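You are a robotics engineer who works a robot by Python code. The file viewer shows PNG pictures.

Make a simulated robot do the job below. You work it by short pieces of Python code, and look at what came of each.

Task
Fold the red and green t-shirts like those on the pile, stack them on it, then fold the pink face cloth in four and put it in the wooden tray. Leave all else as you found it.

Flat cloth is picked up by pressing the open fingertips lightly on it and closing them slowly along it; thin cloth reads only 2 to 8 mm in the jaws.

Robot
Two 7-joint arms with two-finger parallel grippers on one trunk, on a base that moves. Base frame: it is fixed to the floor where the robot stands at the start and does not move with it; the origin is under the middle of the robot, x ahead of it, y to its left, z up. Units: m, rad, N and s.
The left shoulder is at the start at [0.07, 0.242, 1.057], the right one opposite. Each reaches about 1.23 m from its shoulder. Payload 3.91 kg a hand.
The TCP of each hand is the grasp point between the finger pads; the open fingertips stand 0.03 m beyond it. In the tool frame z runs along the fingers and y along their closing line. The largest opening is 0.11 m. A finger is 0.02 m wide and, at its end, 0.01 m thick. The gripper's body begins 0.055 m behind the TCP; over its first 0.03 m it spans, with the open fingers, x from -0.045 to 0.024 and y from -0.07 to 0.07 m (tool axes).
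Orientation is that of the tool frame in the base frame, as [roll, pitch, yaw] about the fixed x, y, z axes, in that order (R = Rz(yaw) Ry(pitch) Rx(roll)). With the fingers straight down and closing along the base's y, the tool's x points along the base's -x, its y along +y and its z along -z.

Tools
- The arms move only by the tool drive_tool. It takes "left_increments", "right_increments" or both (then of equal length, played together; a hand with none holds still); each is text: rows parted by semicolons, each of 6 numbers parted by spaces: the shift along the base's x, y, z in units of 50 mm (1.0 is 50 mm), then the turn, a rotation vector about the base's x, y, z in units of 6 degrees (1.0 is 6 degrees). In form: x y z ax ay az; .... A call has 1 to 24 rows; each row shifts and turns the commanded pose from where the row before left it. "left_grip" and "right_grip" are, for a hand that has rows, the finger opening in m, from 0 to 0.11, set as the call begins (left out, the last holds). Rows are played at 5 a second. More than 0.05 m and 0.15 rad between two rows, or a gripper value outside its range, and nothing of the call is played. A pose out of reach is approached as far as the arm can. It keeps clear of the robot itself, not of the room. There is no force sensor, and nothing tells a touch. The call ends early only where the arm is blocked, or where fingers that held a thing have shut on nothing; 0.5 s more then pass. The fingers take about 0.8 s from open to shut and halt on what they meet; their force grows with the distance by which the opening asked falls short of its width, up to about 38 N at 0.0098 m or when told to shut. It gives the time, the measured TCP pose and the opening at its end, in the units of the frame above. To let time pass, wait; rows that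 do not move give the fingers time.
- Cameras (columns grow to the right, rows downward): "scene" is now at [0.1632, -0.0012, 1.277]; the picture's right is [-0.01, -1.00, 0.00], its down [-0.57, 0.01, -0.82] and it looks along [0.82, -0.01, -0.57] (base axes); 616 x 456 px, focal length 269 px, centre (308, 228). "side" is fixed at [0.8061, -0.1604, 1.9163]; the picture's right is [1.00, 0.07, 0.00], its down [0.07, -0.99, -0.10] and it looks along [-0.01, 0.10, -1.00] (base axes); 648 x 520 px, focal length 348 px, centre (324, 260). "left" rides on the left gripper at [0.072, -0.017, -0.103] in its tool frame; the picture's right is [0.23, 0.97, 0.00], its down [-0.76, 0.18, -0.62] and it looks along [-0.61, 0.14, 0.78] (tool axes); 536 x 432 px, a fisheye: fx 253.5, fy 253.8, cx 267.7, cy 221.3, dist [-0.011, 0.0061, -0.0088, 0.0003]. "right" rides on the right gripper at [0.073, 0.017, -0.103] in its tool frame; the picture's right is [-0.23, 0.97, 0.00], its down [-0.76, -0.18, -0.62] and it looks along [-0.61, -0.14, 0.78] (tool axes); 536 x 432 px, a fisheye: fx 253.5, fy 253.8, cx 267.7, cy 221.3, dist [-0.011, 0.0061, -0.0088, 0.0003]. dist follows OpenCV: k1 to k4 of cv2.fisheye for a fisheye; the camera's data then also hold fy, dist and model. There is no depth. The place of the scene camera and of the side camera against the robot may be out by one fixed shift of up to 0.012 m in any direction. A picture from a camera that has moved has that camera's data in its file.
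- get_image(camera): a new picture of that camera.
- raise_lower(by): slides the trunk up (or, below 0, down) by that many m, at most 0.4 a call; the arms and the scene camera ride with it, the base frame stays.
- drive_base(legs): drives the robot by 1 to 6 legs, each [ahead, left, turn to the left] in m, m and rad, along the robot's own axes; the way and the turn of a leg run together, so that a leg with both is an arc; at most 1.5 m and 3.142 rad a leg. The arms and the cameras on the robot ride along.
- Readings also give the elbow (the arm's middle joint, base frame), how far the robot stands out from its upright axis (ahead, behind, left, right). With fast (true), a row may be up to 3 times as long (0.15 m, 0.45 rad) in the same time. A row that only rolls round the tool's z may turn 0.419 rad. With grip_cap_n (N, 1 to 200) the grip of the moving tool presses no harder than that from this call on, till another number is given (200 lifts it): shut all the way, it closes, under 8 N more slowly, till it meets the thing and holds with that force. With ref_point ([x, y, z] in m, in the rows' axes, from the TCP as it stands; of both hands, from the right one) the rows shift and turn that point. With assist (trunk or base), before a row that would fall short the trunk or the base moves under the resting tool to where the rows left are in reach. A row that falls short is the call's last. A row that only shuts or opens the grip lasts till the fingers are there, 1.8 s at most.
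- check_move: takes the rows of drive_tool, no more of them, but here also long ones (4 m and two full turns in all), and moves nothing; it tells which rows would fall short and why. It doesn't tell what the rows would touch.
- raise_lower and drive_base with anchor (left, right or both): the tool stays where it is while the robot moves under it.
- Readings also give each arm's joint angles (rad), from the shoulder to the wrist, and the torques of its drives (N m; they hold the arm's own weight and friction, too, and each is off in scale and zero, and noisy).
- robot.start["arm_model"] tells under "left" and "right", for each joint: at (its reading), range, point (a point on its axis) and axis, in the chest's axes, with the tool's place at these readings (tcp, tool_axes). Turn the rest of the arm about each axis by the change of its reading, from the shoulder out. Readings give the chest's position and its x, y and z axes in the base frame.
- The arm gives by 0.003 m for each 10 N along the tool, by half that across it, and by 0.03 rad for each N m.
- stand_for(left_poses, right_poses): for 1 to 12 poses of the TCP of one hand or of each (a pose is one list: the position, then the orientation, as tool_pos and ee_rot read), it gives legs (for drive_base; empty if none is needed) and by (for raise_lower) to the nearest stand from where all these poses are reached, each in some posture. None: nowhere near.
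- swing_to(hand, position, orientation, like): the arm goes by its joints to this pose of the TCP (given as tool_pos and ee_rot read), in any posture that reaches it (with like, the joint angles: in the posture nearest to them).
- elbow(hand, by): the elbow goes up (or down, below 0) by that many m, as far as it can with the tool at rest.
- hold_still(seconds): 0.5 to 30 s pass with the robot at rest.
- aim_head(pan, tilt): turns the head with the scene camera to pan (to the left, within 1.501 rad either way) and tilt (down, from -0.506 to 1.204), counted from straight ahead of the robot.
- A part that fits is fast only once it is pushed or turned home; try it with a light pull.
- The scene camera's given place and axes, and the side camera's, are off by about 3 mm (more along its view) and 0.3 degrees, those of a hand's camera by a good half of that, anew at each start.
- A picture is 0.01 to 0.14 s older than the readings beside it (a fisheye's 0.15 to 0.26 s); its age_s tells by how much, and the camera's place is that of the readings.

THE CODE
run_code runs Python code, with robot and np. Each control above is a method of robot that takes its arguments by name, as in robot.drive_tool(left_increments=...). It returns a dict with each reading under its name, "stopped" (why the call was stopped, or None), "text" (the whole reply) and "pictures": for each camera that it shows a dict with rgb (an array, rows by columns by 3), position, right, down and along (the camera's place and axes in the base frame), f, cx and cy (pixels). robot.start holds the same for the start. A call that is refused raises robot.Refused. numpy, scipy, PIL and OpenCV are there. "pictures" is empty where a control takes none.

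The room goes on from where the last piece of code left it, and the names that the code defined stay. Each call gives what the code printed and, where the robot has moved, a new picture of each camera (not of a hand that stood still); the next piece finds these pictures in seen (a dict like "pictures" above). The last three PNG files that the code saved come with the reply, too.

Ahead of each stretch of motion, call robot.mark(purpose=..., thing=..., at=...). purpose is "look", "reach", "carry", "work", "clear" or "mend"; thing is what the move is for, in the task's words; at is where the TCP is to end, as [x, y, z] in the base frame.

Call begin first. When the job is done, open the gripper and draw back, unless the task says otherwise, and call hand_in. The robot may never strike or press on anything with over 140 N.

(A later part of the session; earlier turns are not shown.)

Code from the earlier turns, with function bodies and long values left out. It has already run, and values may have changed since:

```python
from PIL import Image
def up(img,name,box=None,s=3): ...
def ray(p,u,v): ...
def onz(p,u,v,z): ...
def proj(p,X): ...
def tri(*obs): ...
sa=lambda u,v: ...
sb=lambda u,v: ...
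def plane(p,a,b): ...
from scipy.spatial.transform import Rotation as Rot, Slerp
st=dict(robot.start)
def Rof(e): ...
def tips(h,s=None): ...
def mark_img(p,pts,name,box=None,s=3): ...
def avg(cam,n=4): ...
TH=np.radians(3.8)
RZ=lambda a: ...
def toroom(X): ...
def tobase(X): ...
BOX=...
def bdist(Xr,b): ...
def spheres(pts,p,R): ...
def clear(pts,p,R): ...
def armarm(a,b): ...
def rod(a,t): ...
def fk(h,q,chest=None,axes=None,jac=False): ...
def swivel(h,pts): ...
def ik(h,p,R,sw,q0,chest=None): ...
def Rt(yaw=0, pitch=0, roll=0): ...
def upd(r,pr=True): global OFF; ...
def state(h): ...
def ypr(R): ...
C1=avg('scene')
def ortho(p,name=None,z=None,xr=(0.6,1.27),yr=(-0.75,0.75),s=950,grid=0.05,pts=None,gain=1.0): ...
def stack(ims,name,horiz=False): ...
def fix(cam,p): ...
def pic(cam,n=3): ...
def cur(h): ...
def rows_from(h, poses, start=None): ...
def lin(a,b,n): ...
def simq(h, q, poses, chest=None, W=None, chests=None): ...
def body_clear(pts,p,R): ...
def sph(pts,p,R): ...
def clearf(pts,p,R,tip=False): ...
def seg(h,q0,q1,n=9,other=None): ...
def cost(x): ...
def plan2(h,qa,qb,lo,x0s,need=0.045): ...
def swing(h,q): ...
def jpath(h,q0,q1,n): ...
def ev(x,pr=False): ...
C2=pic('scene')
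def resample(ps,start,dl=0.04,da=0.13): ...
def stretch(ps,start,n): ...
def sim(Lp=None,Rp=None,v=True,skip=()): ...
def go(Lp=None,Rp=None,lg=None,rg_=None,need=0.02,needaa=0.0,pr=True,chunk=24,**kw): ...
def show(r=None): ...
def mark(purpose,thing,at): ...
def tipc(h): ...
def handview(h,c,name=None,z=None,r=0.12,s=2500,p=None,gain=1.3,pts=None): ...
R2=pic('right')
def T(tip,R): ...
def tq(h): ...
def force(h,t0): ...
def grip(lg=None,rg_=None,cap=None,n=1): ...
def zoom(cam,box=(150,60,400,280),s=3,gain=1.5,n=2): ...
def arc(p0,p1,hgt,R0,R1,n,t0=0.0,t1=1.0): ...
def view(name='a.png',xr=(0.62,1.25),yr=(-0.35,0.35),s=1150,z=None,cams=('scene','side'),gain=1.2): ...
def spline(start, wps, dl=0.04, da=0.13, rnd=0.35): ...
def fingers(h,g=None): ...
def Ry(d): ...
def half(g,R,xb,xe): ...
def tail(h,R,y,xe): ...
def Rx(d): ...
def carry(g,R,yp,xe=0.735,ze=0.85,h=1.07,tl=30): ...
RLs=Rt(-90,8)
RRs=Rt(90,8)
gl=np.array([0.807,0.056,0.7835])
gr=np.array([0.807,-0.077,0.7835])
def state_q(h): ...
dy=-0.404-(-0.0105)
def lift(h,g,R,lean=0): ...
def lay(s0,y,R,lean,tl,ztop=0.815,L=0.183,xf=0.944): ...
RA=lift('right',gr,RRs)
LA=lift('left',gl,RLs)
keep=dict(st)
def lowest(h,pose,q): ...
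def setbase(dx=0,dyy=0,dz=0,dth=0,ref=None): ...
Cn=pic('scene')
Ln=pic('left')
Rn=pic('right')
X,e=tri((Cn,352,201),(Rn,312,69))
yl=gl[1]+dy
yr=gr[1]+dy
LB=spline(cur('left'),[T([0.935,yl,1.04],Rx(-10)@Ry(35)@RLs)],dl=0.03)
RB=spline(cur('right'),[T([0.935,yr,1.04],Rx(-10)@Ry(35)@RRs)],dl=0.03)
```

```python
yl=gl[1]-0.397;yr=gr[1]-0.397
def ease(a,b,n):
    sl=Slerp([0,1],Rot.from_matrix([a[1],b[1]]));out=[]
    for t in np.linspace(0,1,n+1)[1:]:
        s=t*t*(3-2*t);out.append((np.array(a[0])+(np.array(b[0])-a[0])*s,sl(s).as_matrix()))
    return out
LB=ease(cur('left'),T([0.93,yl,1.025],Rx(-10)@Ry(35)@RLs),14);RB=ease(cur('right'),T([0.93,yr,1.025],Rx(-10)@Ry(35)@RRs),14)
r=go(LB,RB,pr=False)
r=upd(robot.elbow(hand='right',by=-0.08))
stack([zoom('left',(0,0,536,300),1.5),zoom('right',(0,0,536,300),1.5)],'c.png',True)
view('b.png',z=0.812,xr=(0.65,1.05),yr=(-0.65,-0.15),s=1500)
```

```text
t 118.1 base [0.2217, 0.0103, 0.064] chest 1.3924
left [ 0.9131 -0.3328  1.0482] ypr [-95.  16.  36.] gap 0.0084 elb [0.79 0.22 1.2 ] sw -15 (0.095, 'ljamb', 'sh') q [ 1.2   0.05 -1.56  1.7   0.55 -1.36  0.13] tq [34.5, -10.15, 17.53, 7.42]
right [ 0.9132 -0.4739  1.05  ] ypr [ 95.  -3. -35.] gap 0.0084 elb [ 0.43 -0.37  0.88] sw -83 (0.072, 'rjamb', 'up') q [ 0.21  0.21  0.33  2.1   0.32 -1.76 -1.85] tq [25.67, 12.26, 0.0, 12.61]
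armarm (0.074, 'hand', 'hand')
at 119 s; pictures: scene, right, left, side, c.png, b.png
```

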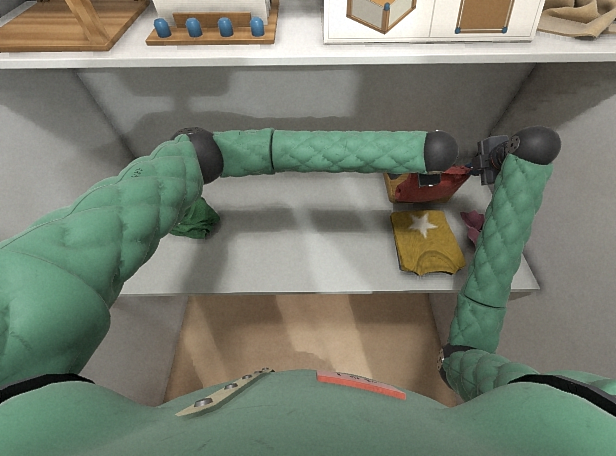

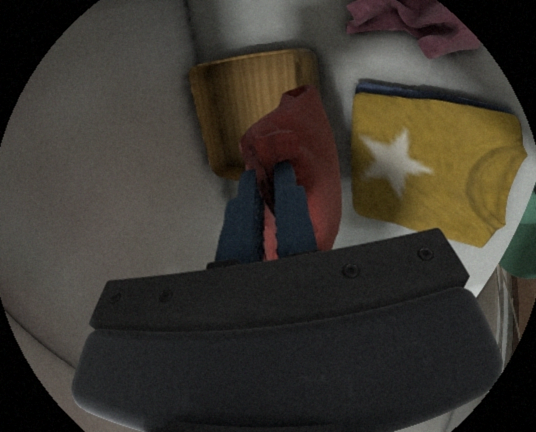

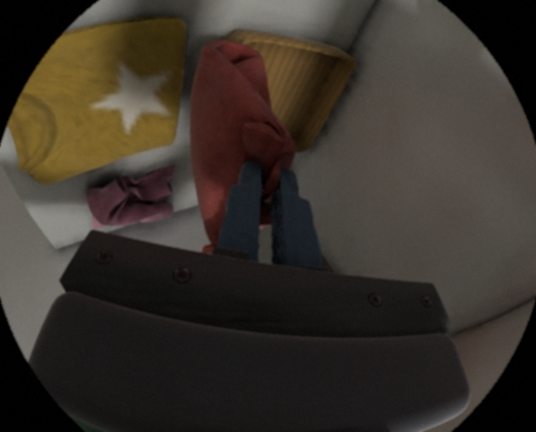

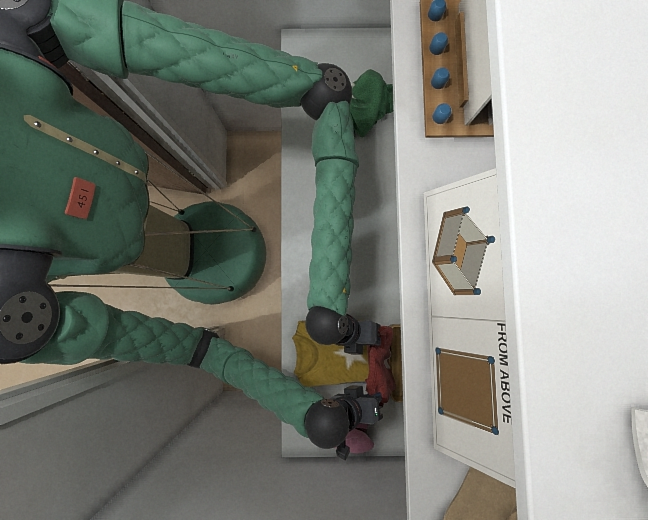

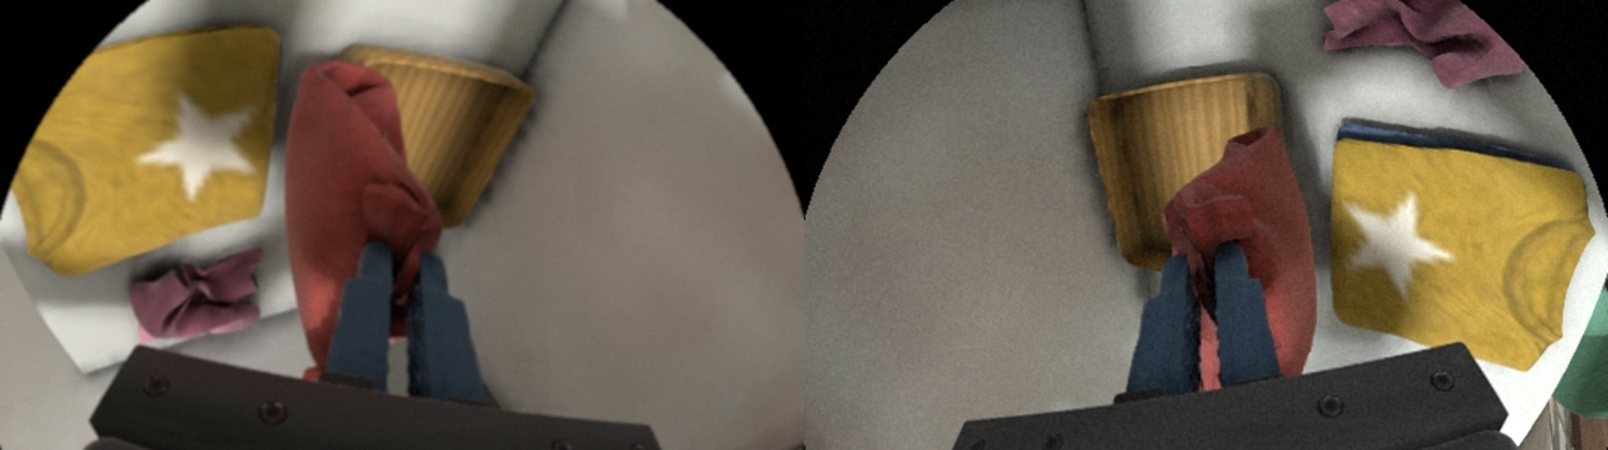

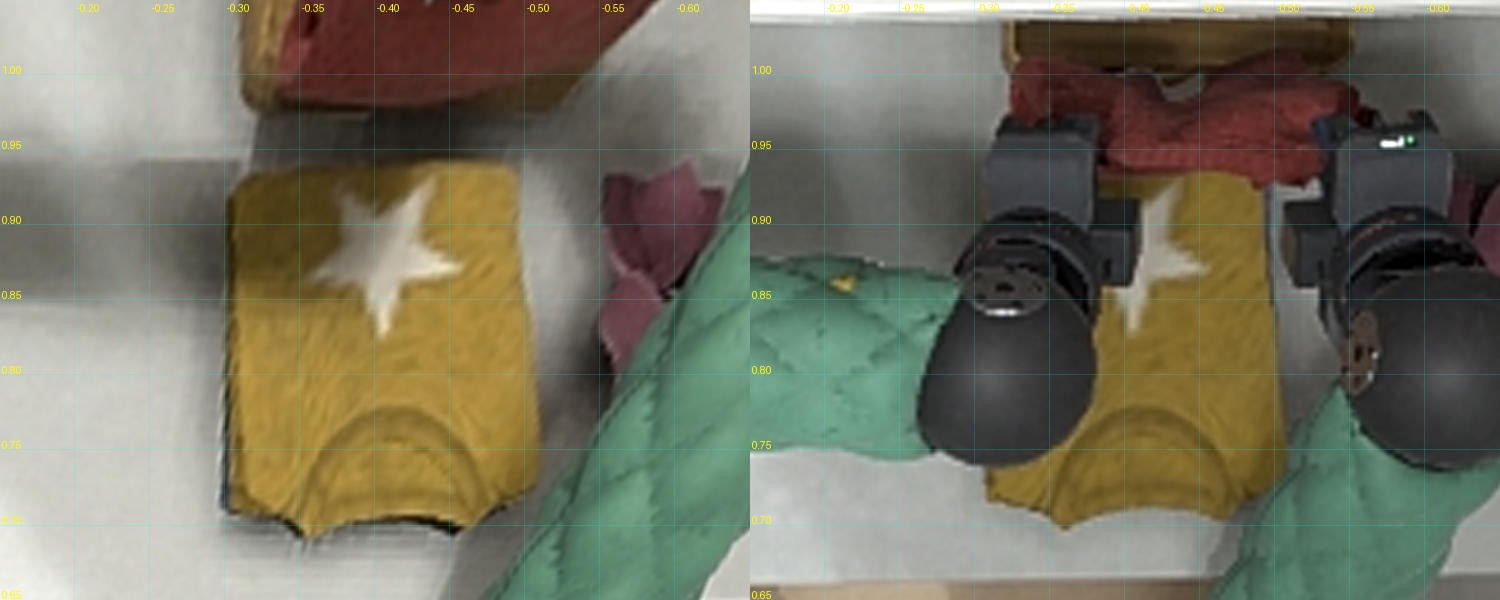

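```python
Ln=pic('left');Rn=pic('right')
for nm,a,b_ in [('star',(128,102),(396,162)),('star tip',(91,108),(435,172)),('neckR',(18,169),(527,156))]:
    X,e=tri((Ln,*a),(Rn,*b_));print(nm,toroom(X).round(3),e)
stack([ortho(p,xr=(0.65,1.05),yr=(-0.65,-0.15),s=1500,z=0.812,gain=1.3) for p in(Ln,Rn)],'a.png',True)
def down(h,y,R,lean,tl,ztop=0.812,L=0.181,xf=0.944):
    Rl=lambda a,l:Rx(l)@Ry(a)@R
    return spline(cur(h),[T([xf-0.025,y,ztop+L-0.012],Rl(35,-8)),T([xf-0.085,y,ztop+L-0.055],Rl(35,lean/2-3)),T([xf-0.155,y,ztop+0.07],Rl(tl,lean)),T([xf-L+0.004,y,ztop+0.024],Rl(tl,lean))],dl=0.018)
for lean in (0,8):
  for tl in (20,30,40):
    print(lean,tl);sim(down('left',yl,RLs,lean,tl),down('right',yr,RRs,lean,tl))
```

```text
star [ 0.878 -0.405  0.815] [0.0033, 0.0033]
star tip [ 0.827 -0.404  0.813] [0.0004, 0.0004]
neckR [ 0.703 -0.463  0.809] [0.0013, 0.0013]
0 20
left n 14 clear (np.float64(0.059), 'pile', 'hand', 13) err 0.000 q [ 0.99 -0.02 -1.7   1.67  0.62 -1.45  0.18] elb [0.74 0.18 1.1 ] sw -20
right n 14 clear (np.float64(0.001), 'rjamb', 'up', 12) err 0.000 q [-0.12  0.11  0.46  2.11  0.43 -1.76 -1.88] elb [ 0.26 -0.33  0.86] sw -79
armarm (0.074, 'hand', 'hand', 0)
0 30
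left n 15 clear (np.float64(0.046), 'pile', 'hand', 14) err 0.000 q [ 1.   -0.03 -1.77  1.7   0.44 -1.48  0.26] elb [0.74 0.18 1.1 ] sw -18
right n 15 clear (np.float64(0.014), 'rjamb', 'up', 11) err 0.000 q [-0.18  0.06  0.51  2.14  0.49 -1.58 -1.96] elb [ 0.23 -0.3   0.86] sw -80
armarm (0.074, 'hand', 'hand', 0)
0 40
left n 15 clear (np.float64(0.033), 'pile', 'hand', 14) err 0.000 q [ 1.01 -0.05 -1.85  1.71  0.27 -1.53  0.32] elb [0.74 0.17 1.1 ] sw -16
right n 15 clear (np.float64(0.023), 'rjamb', 'up', 9) err 0.000 q [-0.23  0.01  0.55  2.15  0.57 -1.39 -2.06] elb [ 0.2  -0.28  0.86] sw -81
armarm (0.071, 'fa', 'fa', 14)
8 20
left n 14 clear (np.float64(0.059), 'pile', 'hand', 13) err 0.000 q [ 1.01 -0.08 -1.72  1.61  0.67 -1.56  0.14] elb [0.74 0.15 1.11] sw -19
right n 14 clear (np.float64(0.013), 'rjamb', 'up', 13) err 0.000 q [-0.1   0.1   0.53  2.07  0.55 -1.81 -1.89] elb [ 0.27 -0.32  0.86] sw -81
armarm (0.074, 'hand', 'hand', 0)
8 30
left n 15 clear (np.float64(0.046), 'pile', 'hand', 14) err 0.000 q [ 1.03 -0.09 -1.79  1.65  0.51 -1.58  0.21] elb [0.74 0.15 1.11] sw -16
right n 15 clear (np.float64(0.027), 'rjamb', 'up', 11) err 0.000 q [-0.14  0.04  0.57  2.1   0.61 -1.64 -1.96] elb [ 0.24 -0.29  0.85] sw -82
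armarm (0.071, 'fa', 'fa', 14)
8 40
left n 15 clear (np.float64(0.033), 'pile', 'hand', 14) err 0.000 q [ 1.04 -0.11 -1.87  1.66  0.36 -1.62  0.26] elb [0.74 0.14 1.12] sw -13
right n 15 clear (np.float64(0.032), 'pile', 'hand', 14) err 0.000 q [-0.19 -0.02  0.61  2.11  0.68 -1.47 -2.06] elb [ 0.22 -0.27  0.86] sw -83
armarm (0.064, 'fa', 'fa', 14)
at 119 s; pictures: a.png
```

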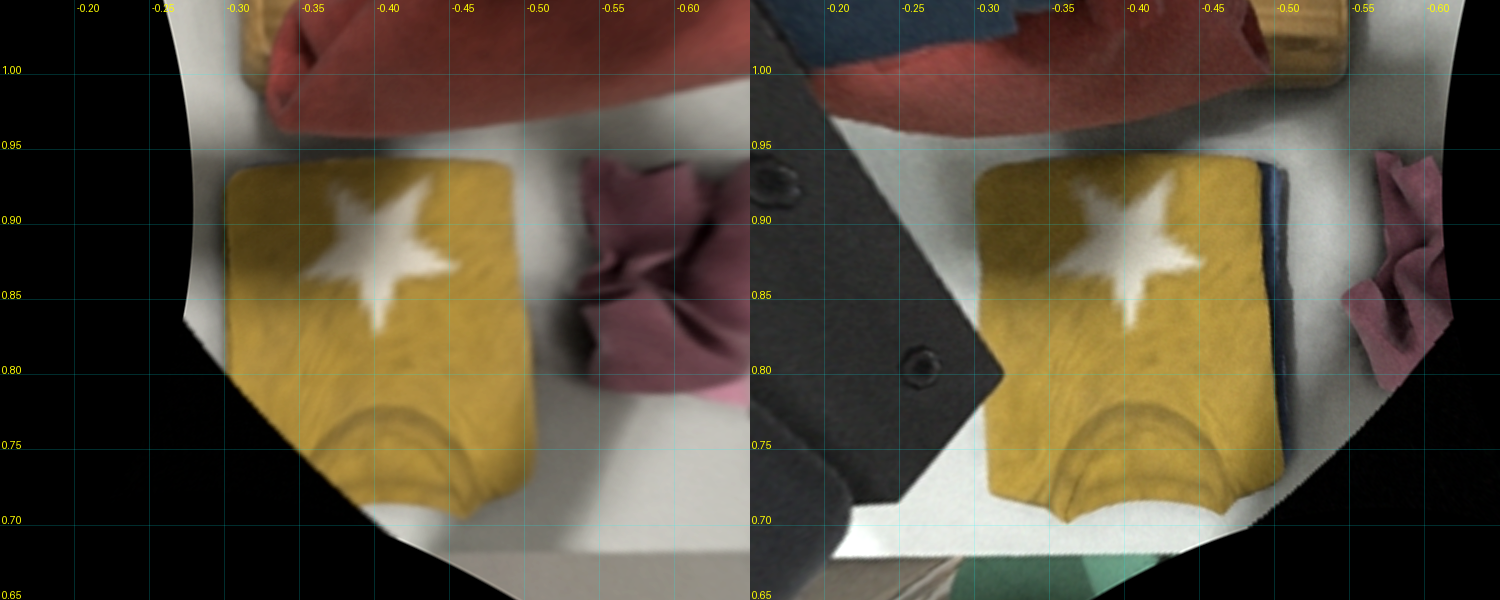

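```python
yl=gl[1]-0.393;yr=gr[1]-0.393
LD=down('left',yl,RLs,8,32);RD_=down('right',yr,RRs,9,33)
n=max(len(LD),len(RD_));LD=stretch(LD,cur('left'),n);RD_=stretch(RD_,cur('right'),n)
sim(LD,RD_)
print(robot.check_move(left_increments=rows_from('left',LD),right_increments=rows_from('right',RD_))['text'])
k=n-5
r=go(LD[:k],RD_[:k],need=0.015)
stack([zoom('left',(0,0,536,300),1.5),zoom('right',(0,0,536,300),1.5)],'c.png',True)
view('b.png',z=0.822,xr=(0.65,1.05),yr=(-0.65,-0.15),s=1500)
```

```text
left n 15 clear (np.float64(0.043), 'pile', 'hand', 14) err 0.000 q [ 1.03 -0.08 -1.81  1.66  0.48 -1.59  0.22] elb [0.74 0.15 1.11] sw -16
right n 15 clear (np.float64(0.034), 'rjamb', 'up', 10) err 0.000 q [-0.15  0.02  0.59  2.11  0.64 -1.59 -1.98] elb [ 0.24 -0.28  0.85] sw -83
armarm (0.073, 'fa', 'fa', 14)
every row is in reach
t 121.1 base [0.2217, 0.0103, 0.064] chest 1.3922
left [ 0.8002 -0.3351  0.9296] ypr [-94.   2.  33.] gap 0.0084 elb [0.77 0.17 1.14] sw -14 (0.095, 'ljamb', 'sh') q [ 1.1  -0.05 -1.73  1.69  0.51 -1.57  0.18] tq [31.11, -15.1, 16.26, 9.2]
right [ 0.8007 -0.4765  0.9281] ypr [ 94.  12. -35.] gap 0.0084 elb [ 0.3  -0.31  0.85] sw -85 (0.035, 'rjamb', 'up') q [-0.04  0.07  0.53  2.13  0.56 -1.66 -1.91] tq [15.71, 7.93, -0.98, 14.61]
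armarm (0.074, 'hand', 'hand')
at 122 s; pictures: scene, right, left, side, c.png, b.png
```

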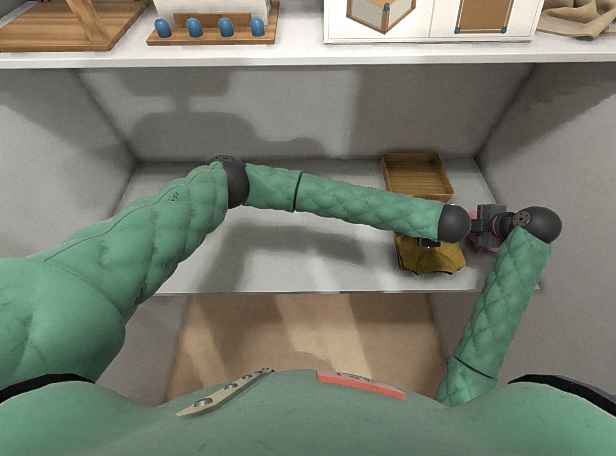

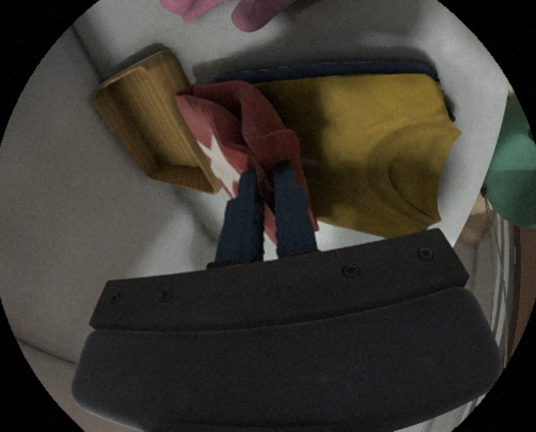

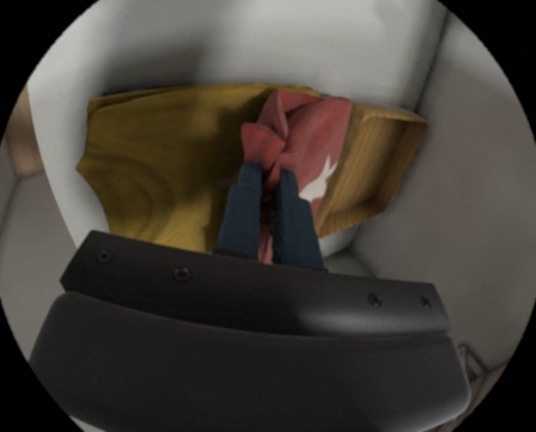

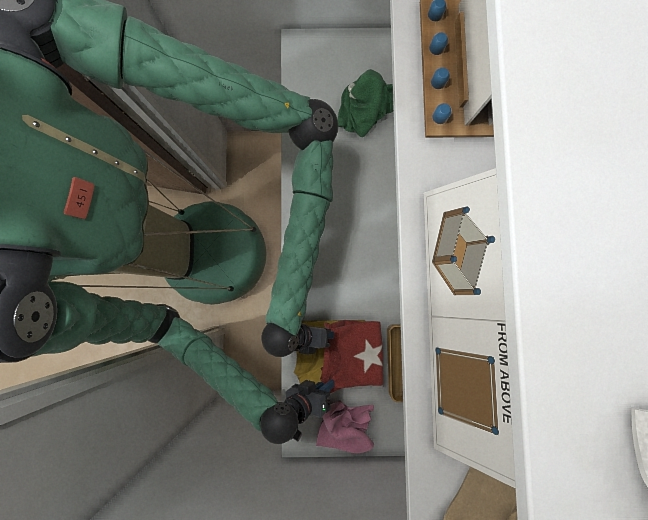

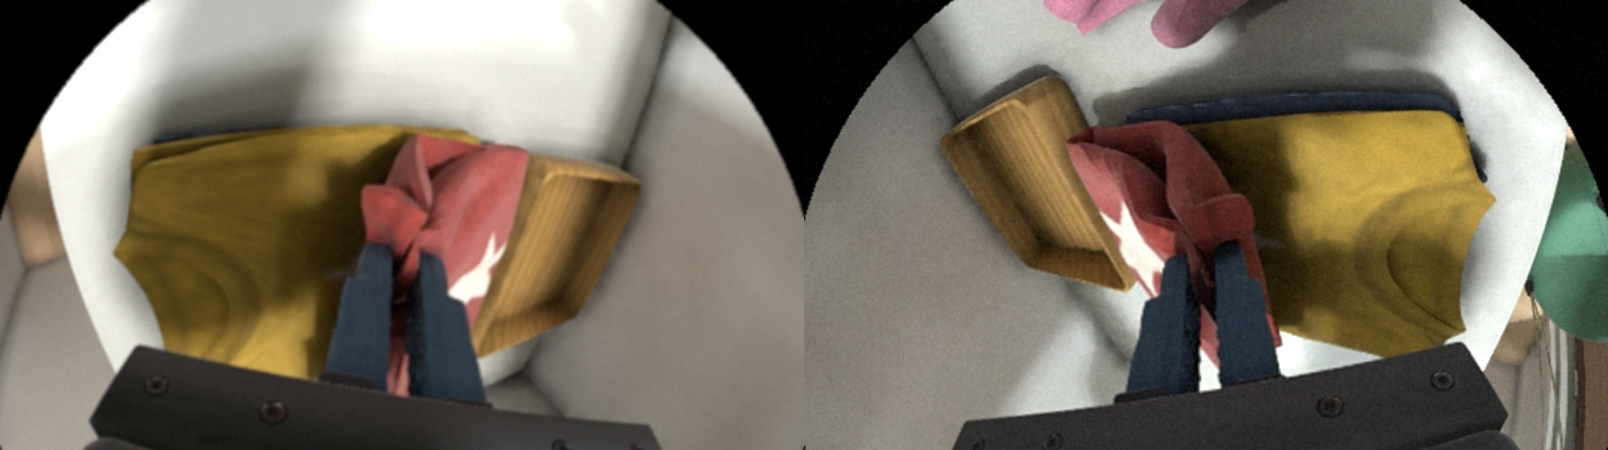

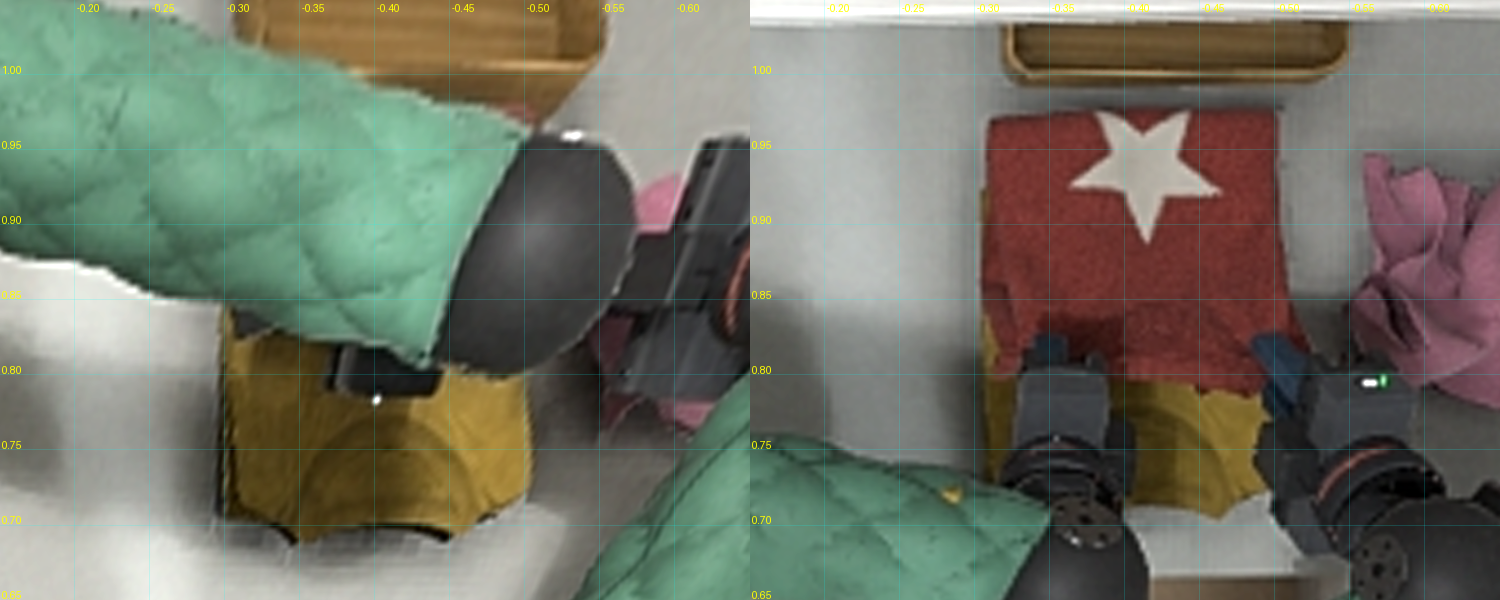

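```python
LD=spline(cur('left'),[T([0.785,yl+0.002,0.862],Rx(8)@Ry(32)@RLs),T([0.762,yl+0.003,0.836],Rx(8)@Ry(32)@RLs)],dl=0.016)
RD_=spline(cur('right'),[T([0.785,yr+0.002,0.862],Rx(9)@Ry(33)@RRs),T([0.762,yr+0.003,0.836],Rx(9)@Ry(33)@RRs)],dl=0.016)
n=max(len(LD),len(RD_));LD=stretch(LD,cur('left'),n);RD_=stretch(RD_,cur('right'),n)
r=go(LD,RD_,need=0.015)
stack([zoom('left',(0,0,536,300),1.5),zoom('right',(0,0,536,300),1.5)],'c.png',True)
view('b.png',z=0.822,xr=(0.65,1.05),yr=(-0.65,-0.15),s=1500)
```

```text
t 124.0 base [0.2217, 0.0103, 0.064] chest 1.392
left [ 0.746  -0.3333  0.8618] ypr [-94.  -1.  32.] gap 0.0084 elb [0.74 0.16 1.1 ] sw -16 (0.045, 'pile', 'hand') q [ 1.02 -0.08 -1.81  1.66  0.46 -1.59  0.22] tq [28.36, -16.83, 14.56, 9.25]
right [ 0.7451 -0.4748  0.8615] ypr [ 95.  16. -34.] gap 0.0084 elb [ 0.23 -0.28  0.85] sw -83 (0.037, 'rjamb', 'fa') q [-0.16  0.01  0.59  2.11  0.64 -1.58 -1.99] tq [9.2, 6.72, -0.7, 13.61]
armarm (0.073, 'fa', 'fa')
at 129 s; pictures: scene, right, left, side, c.png, b.png
```

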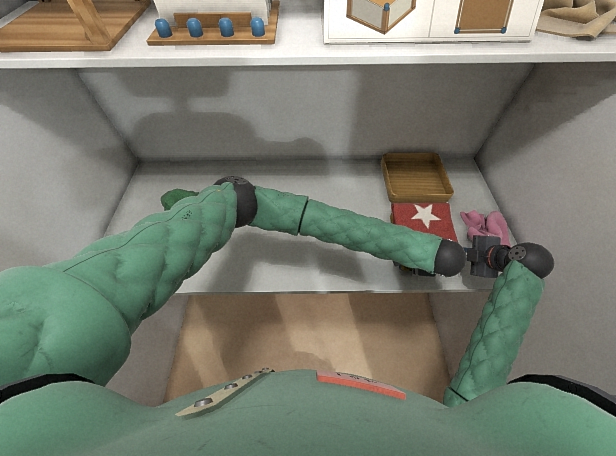

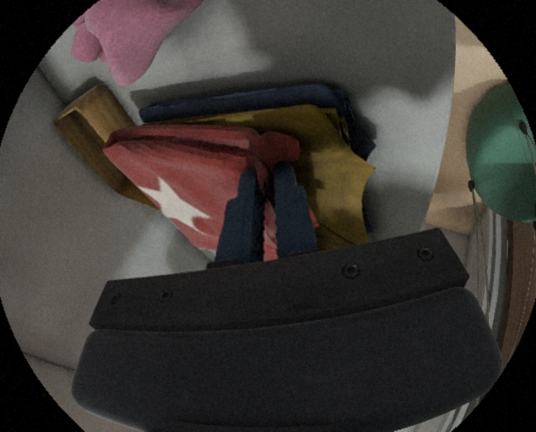

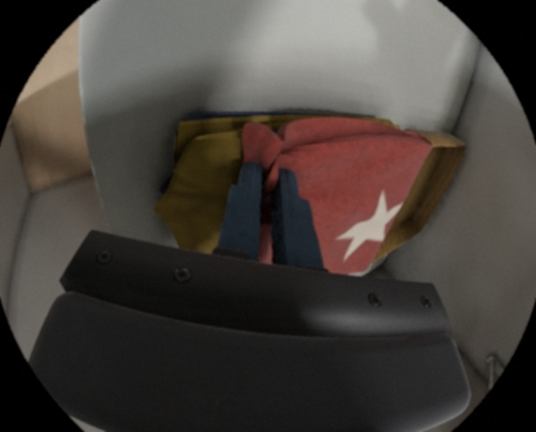

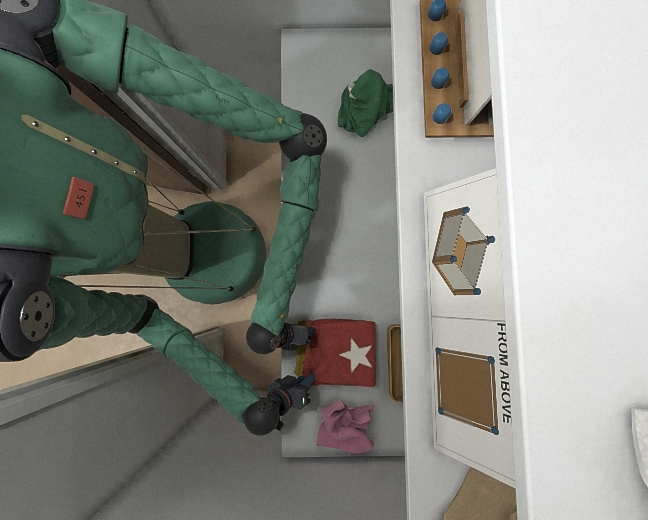

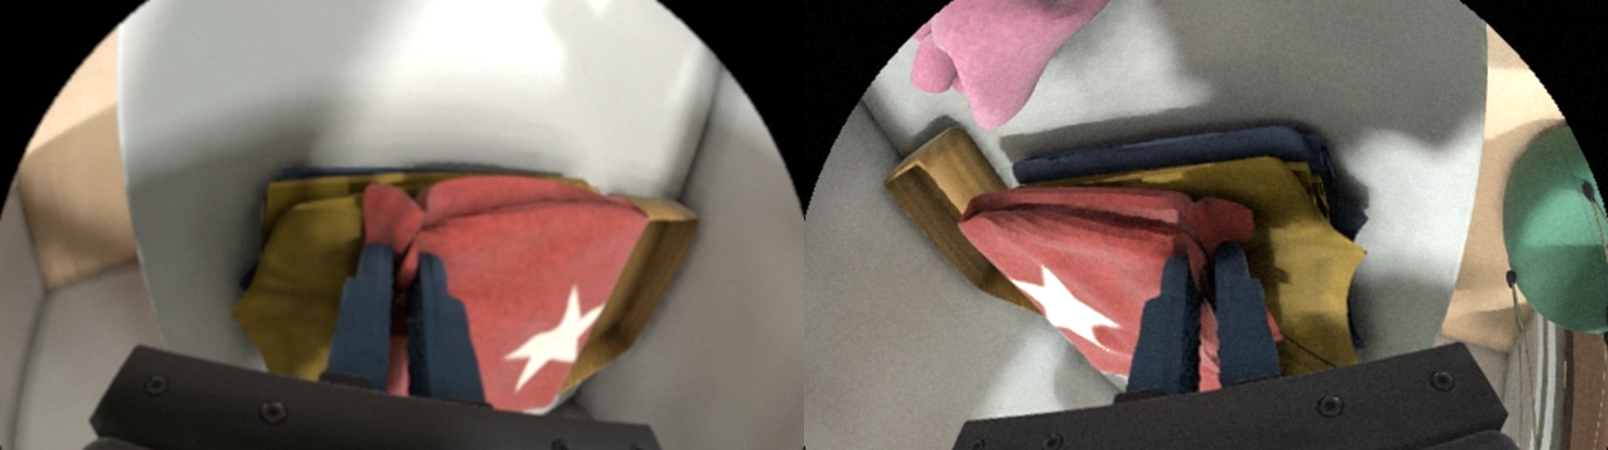

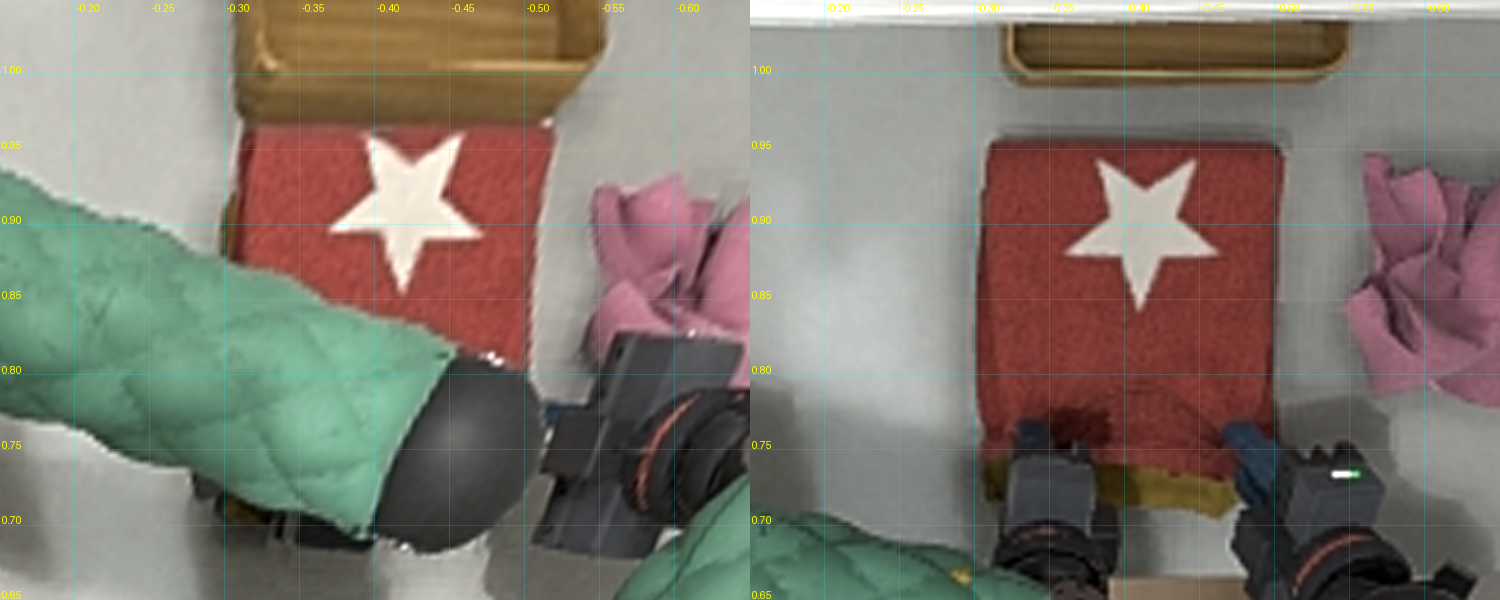

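```python
Rl_=Rx(8)@Ry(32)@RLs;Rr__=Rx(9)@Ry(33)@RRs
r=go([T([0.753,yl+0.003,0.835],Rl_)],[T([0.753,yr+0.003,0.835],Rr__)],need=0.015,pr=False)
mark('clear','red t-shirt',[0.73,-0.46,0.92])
r=go([T([0.751,yl+0.003,0.836],Rl_)]*3,[T([0.751,yr+0.003,0.836],Rr__)]*3,lg=0.04,rg_=0.04,need=0.015,pr=False)
Lp=spline(cur('left'),[T([0.735,yl+0.003,0.865],Rl_),T([0.74,yl+0.02,0.90],Rl_)],dl=0.025)
Rp=spline(cur('right'),[T([0.735,yr+0.003,0.865],Rr__),T([0.745,yr+0.01,0.90],Rr__)],dl=0.025)
r=go(Lp,Rp,need=0.015)
stack([zoom('left',(0,0,536,300),1.5),zoom('right',(0,0,536,300),1.5)],'c.png',True)
view('b.png',z=0.825,xr=(0.65,1.05),yr=(-0.65,-0.15),s=1500)
```

```text
t 132.0 base [0.2217, 0.0103, 0.064] chest 1.3924
left [ 0.7236 -0.3158  0.9257] ypr [-94.  -1.  32.] gap 0.0403 elb [0.76 0.17 1.13] sw -16 (0.094, 'ljamb', 'sh') q [ 1.07 -0.05 -1.78  1.81  0.5  -1.7   0.25] tq [28.19, -15.07, 15.76, 9.48]
right [ 0.7288 -0.4681  0.9229] ypr [ 94.  16. -34.] gap 0.0405 elb [ 0.24 -0.29  0.86] sw -82 (0.031, 'rjamb', 'fa') q [-0.15  0.03  0.6   2.22  0.66 -1.7  -1.91] tq [9.98, 5.7, -0.34, 13.82]
armarm (0.083, 'fa', 'fa')
at 133 s; pictures: scene, right, left, side, c.png, b.png
```

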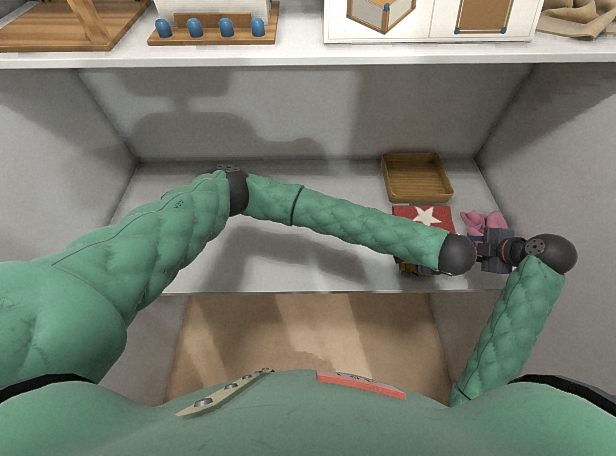

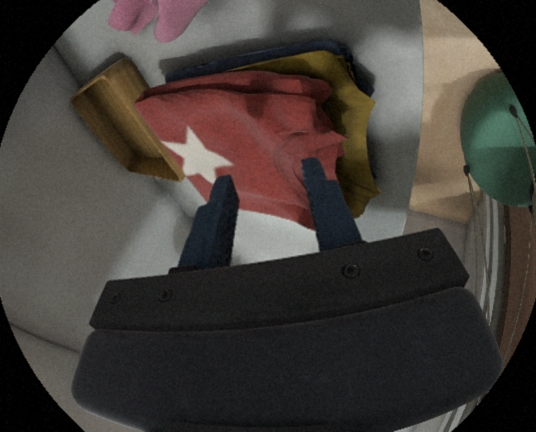

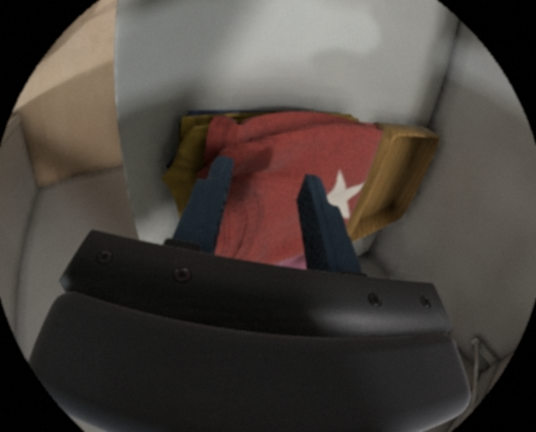

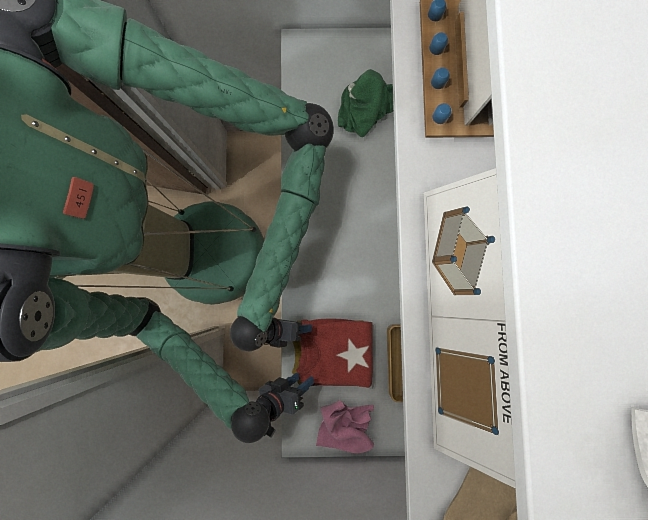

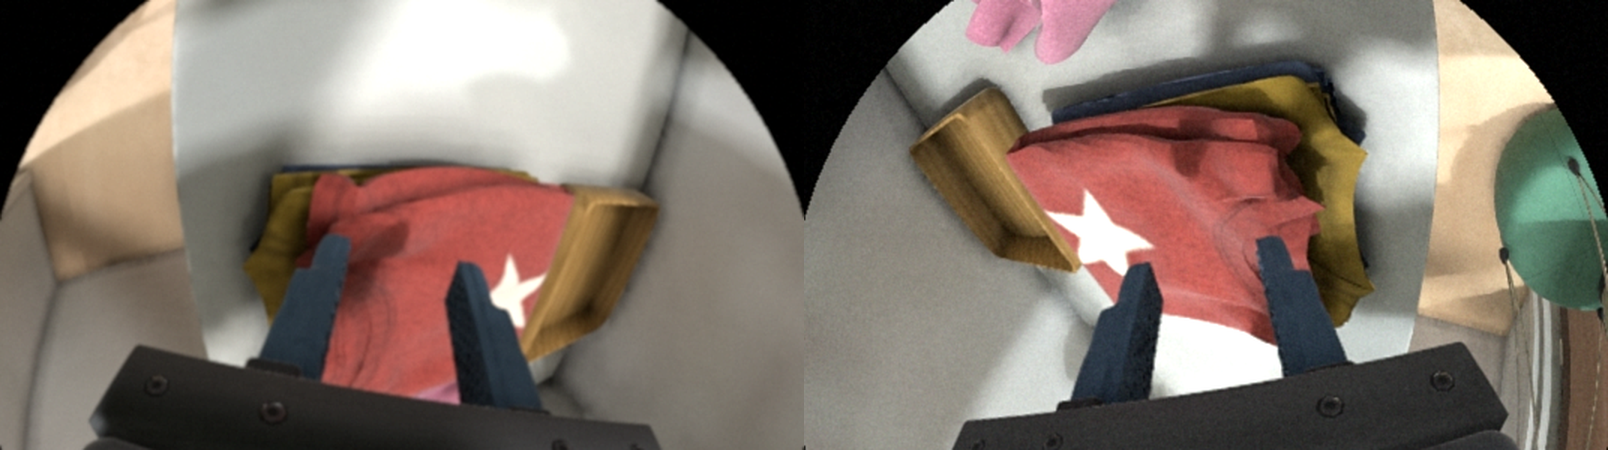

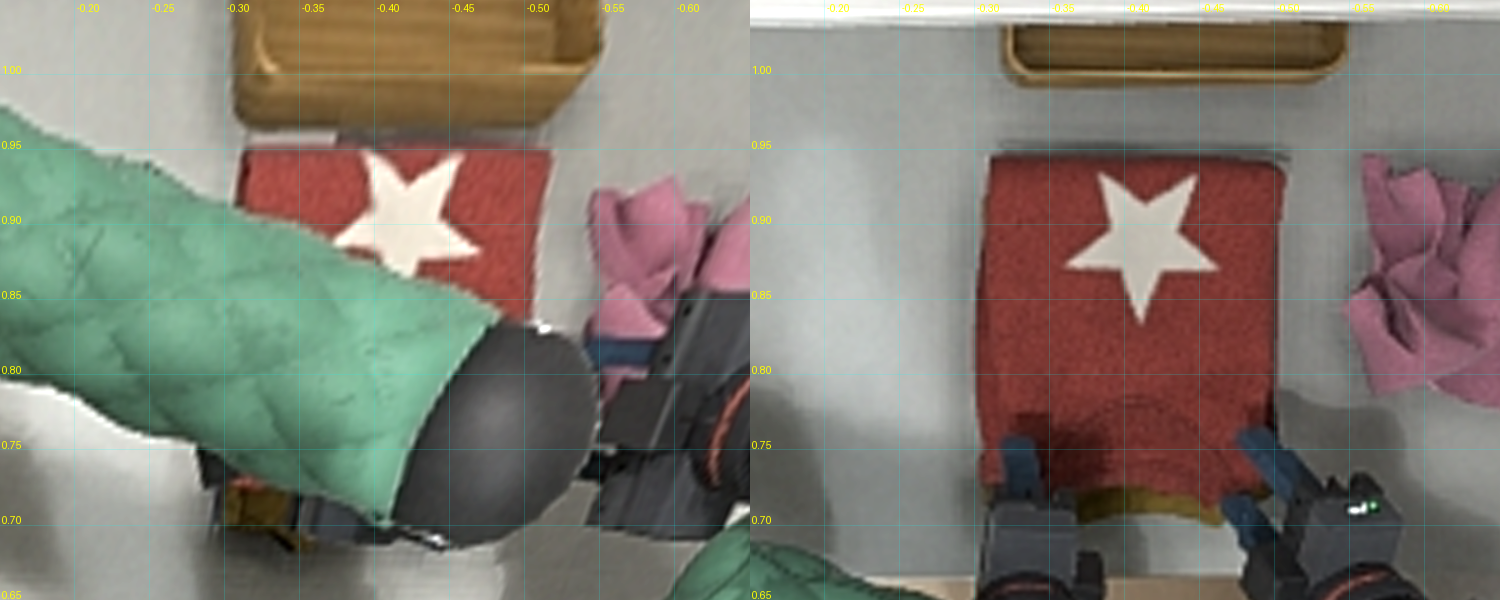

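```python
def big(p,c,z=0.80,r=0.16,s=2400,gain=1.8,grid=0.05,pts=None):
    return ortho(p,z=z,xr=(c[0]-r,c[0]+r),yr=(c[1]-r,c[1]+r),s=s,grid=grid,gain=gain,pts=pts)
stack([big(pic('side',8),(0.94,0.43)),big(C2,(0.94,0.43))],'a.png',True)
def crop(p,box,s,gain=1.7):
    im=Image.fromarray(np.clip(p['rgb'].astype(float)*gain,0,255).astype(np.uint8)).crop(box);return im.resize((int(im.width*s),int(im.height*s)),Image.LANCZOS)
stack([crop(R2,(350,80,536,270),4.5),crop(C1,(95,215,200,300),7)],'b.png',True)
```

```text
at 133 s; pictures: a.png, b.png
```

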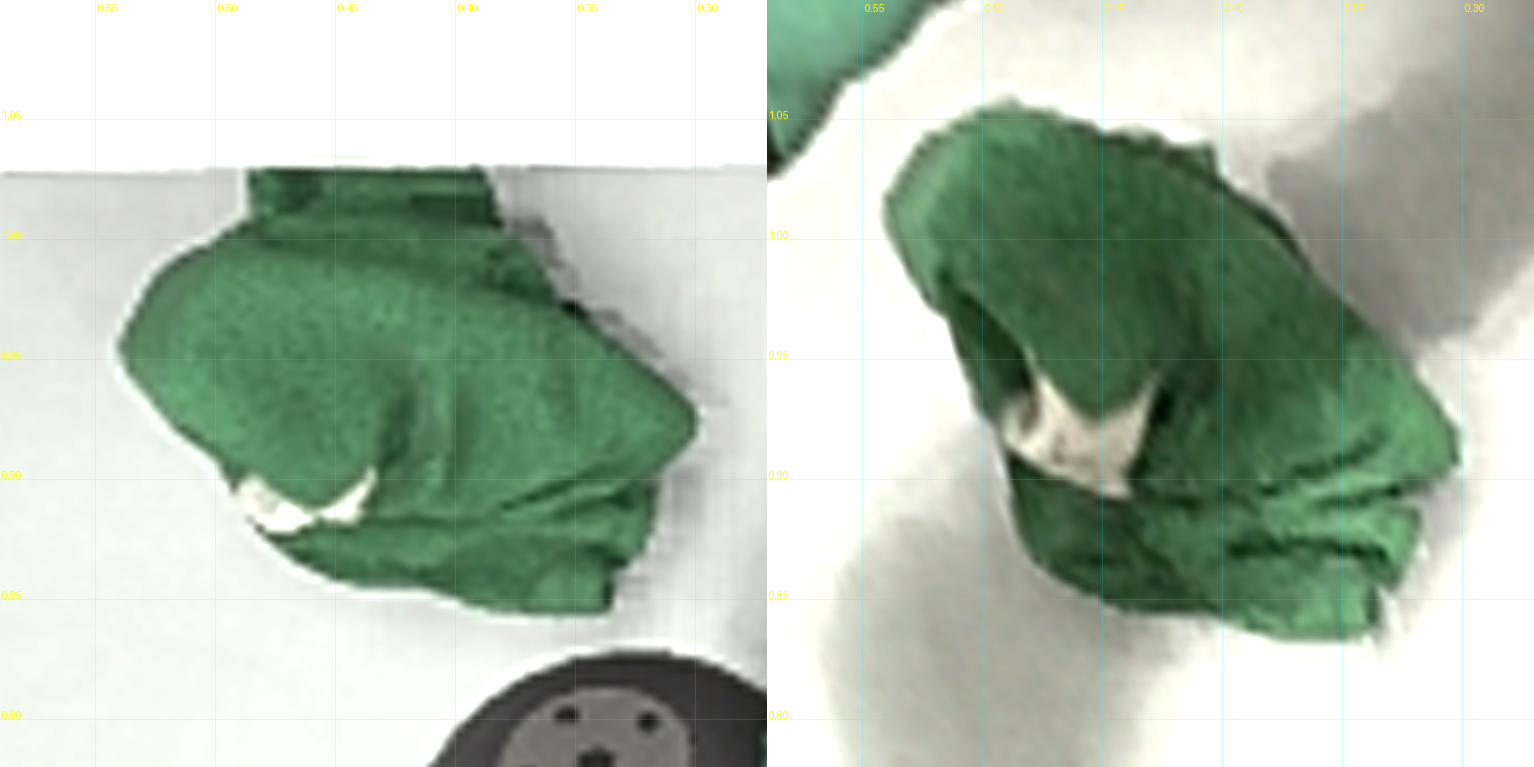

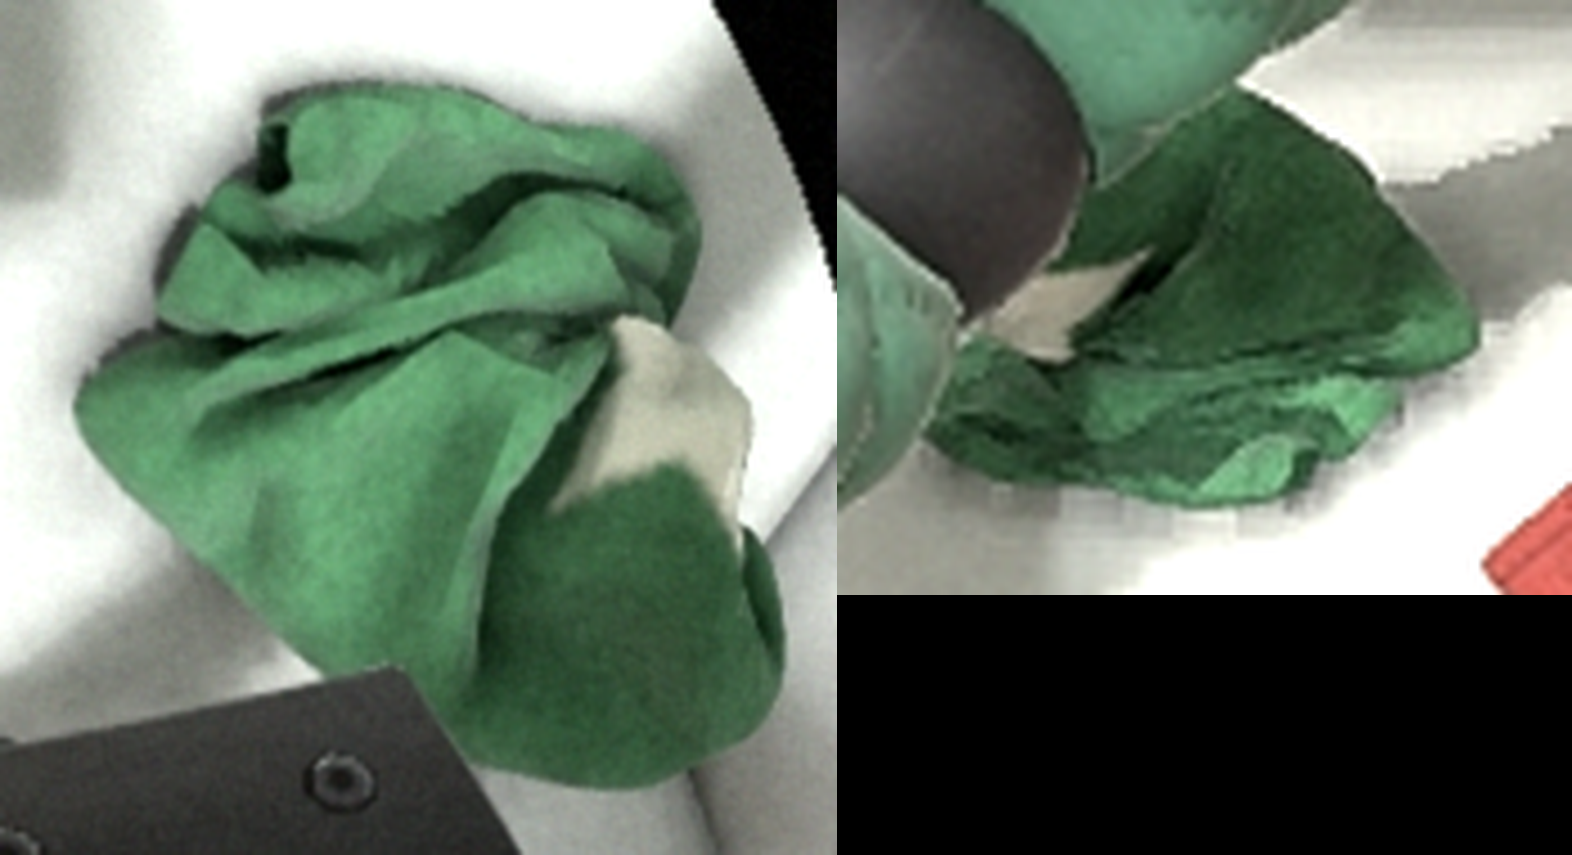

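```python
BOX['pile']=([0.69,-0.51,0.7],[0.96,-0.29,0.845]);BLO=np.array([b[0] for b in BOX.values()]);BHI=np.array([b[1] for b in BOX.values()])
Lp=spline(cur('left'),[T([0.85,-0.1,0.97],Rt(-60,10)),T([0.95,0.40,0.97],Rt(0,0))])
Rp=spline(cur('right'),[T([0.82,-0.35,0.95],Rt(70,10,-20)),T([0.86,0.05,0.93],Rt(45,25))]);Rp=stretch(Rp,cur('right'),len(Lp))
sim(Lp,Rp)
for sw in (-35,-50,-60):
    q,e=ik('left',np.array(st['left_tool_pos']),Rof(st['left_ee_rot']),np.radians(sw),state_q('left'));o=simq('left',q,Lp)
    print(sw,round(e,3),toroom(fk('left',q)[2][3]).round(2),[(clear(*k[1:4])[0],int(np.degrees(swivel('left',k[1])))) for k in o[::4]+[o[-1]]],o[-1][0].round(2))
```

```text
left n 20 clear (np.float64(-0.026), 'lwall', 'up', 19) err 0.000 q [ 0.87  1.04 -1.04  1.8   1.23 -1.55  0.67] elb [0.53 0.68 1.22] sw -11
right n 20 clear (np.float64(0.05), 'rjamb', 'fa', 0) err 0.000 q [ 0.05 -0.39 -0.23  2.03 -0.14 -1.8  -0.65] elb [ 0.35 -0.04  0.9 ] sw -114
armarm (0.087, 'hand', 'hand', 0)
-35 0.0 [0.68 0.18 1.03] [(0.094, -36), (0.094, -42), (0.083, -43), (0.059, -41), (0.053, -37), (0.045, -34)] [ 0.51  0.81 -0.47  1.8   0.96 -1.86  0.51]
-50 0.0 [0.61 0.17 0.96] [(0.094, -51), (0.094, -59), (0.083, -58), (0.059, -52), (0.053, -48), (0.053, -47)] [ 0.43  0.65 -0.27  1.8   0.79 -1.99  0.39]
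-60 0.0 [0.55 0.16 0.93] [(0.094, -62), (0.094, -70), (0.083, -58), (0.059, -52), (0.053, -48), (0.053, -47)] [ 0.43  0.65 -0.27  1.8   0.79 -1.99  0.39]
at 133 s; pictures: none, as the robot has not moved
```

```python
for Rm,Re in ((Rt(60,10,-15),Rt(0,10)),(Rt(90,0,-15),Rt(90,-10)),(Rt(40,5,0),Rt(0,0)),(Rt(70,-5,-10),Rt(0,20,-15))):
    Rp=spline(cur('right'),[T([0.84,-0.40,0.93],Rm),T([0.90,-0.12,0.90],Re)]);o=simq('right',state_q('right'),Rp)
    print([(clear(*k[1:4])[0],int(np.degrees(swivel('right',k[1])))) for k in o[::3]+[o[-1]]],o[-1][0].round(2),round(max(k[4] for k in o),3))
```

```text
[(0.051, -85), (0.071, -94), (0.071, -105), (0.071, -116), (0.071, -115), (0.071, -115)] [ 0.17 -0.39  0.03  1.95 -0.42 -1.91 -0.18] 0.0
[(0.027, -83), (0.07, -84), (0.052, -56), (0.07, -43), (0.071, -41)] [ 0.64  0.47 -0.91  1.85  0.7  -2.   -0.63] 0.0
[(0.047, -84), (0.071, -91), (0.024, -68), (0.042, -55), (0.064, -54), (0.071, -55)] [ 0.46  0.37 -0.63  1.87  0.61 -2.    0.76] 0.0
[(0.038, -84), (0.071, -88), (0.071, -97), (0.071, -108), (0.071, -115), (0.071, -114)] [ 0.08 -0.39 -0.1   1.97 -0.67 -1.69 -0.1 ] 0.0
at 133 s; pictures: none, as the robot has not moved
```

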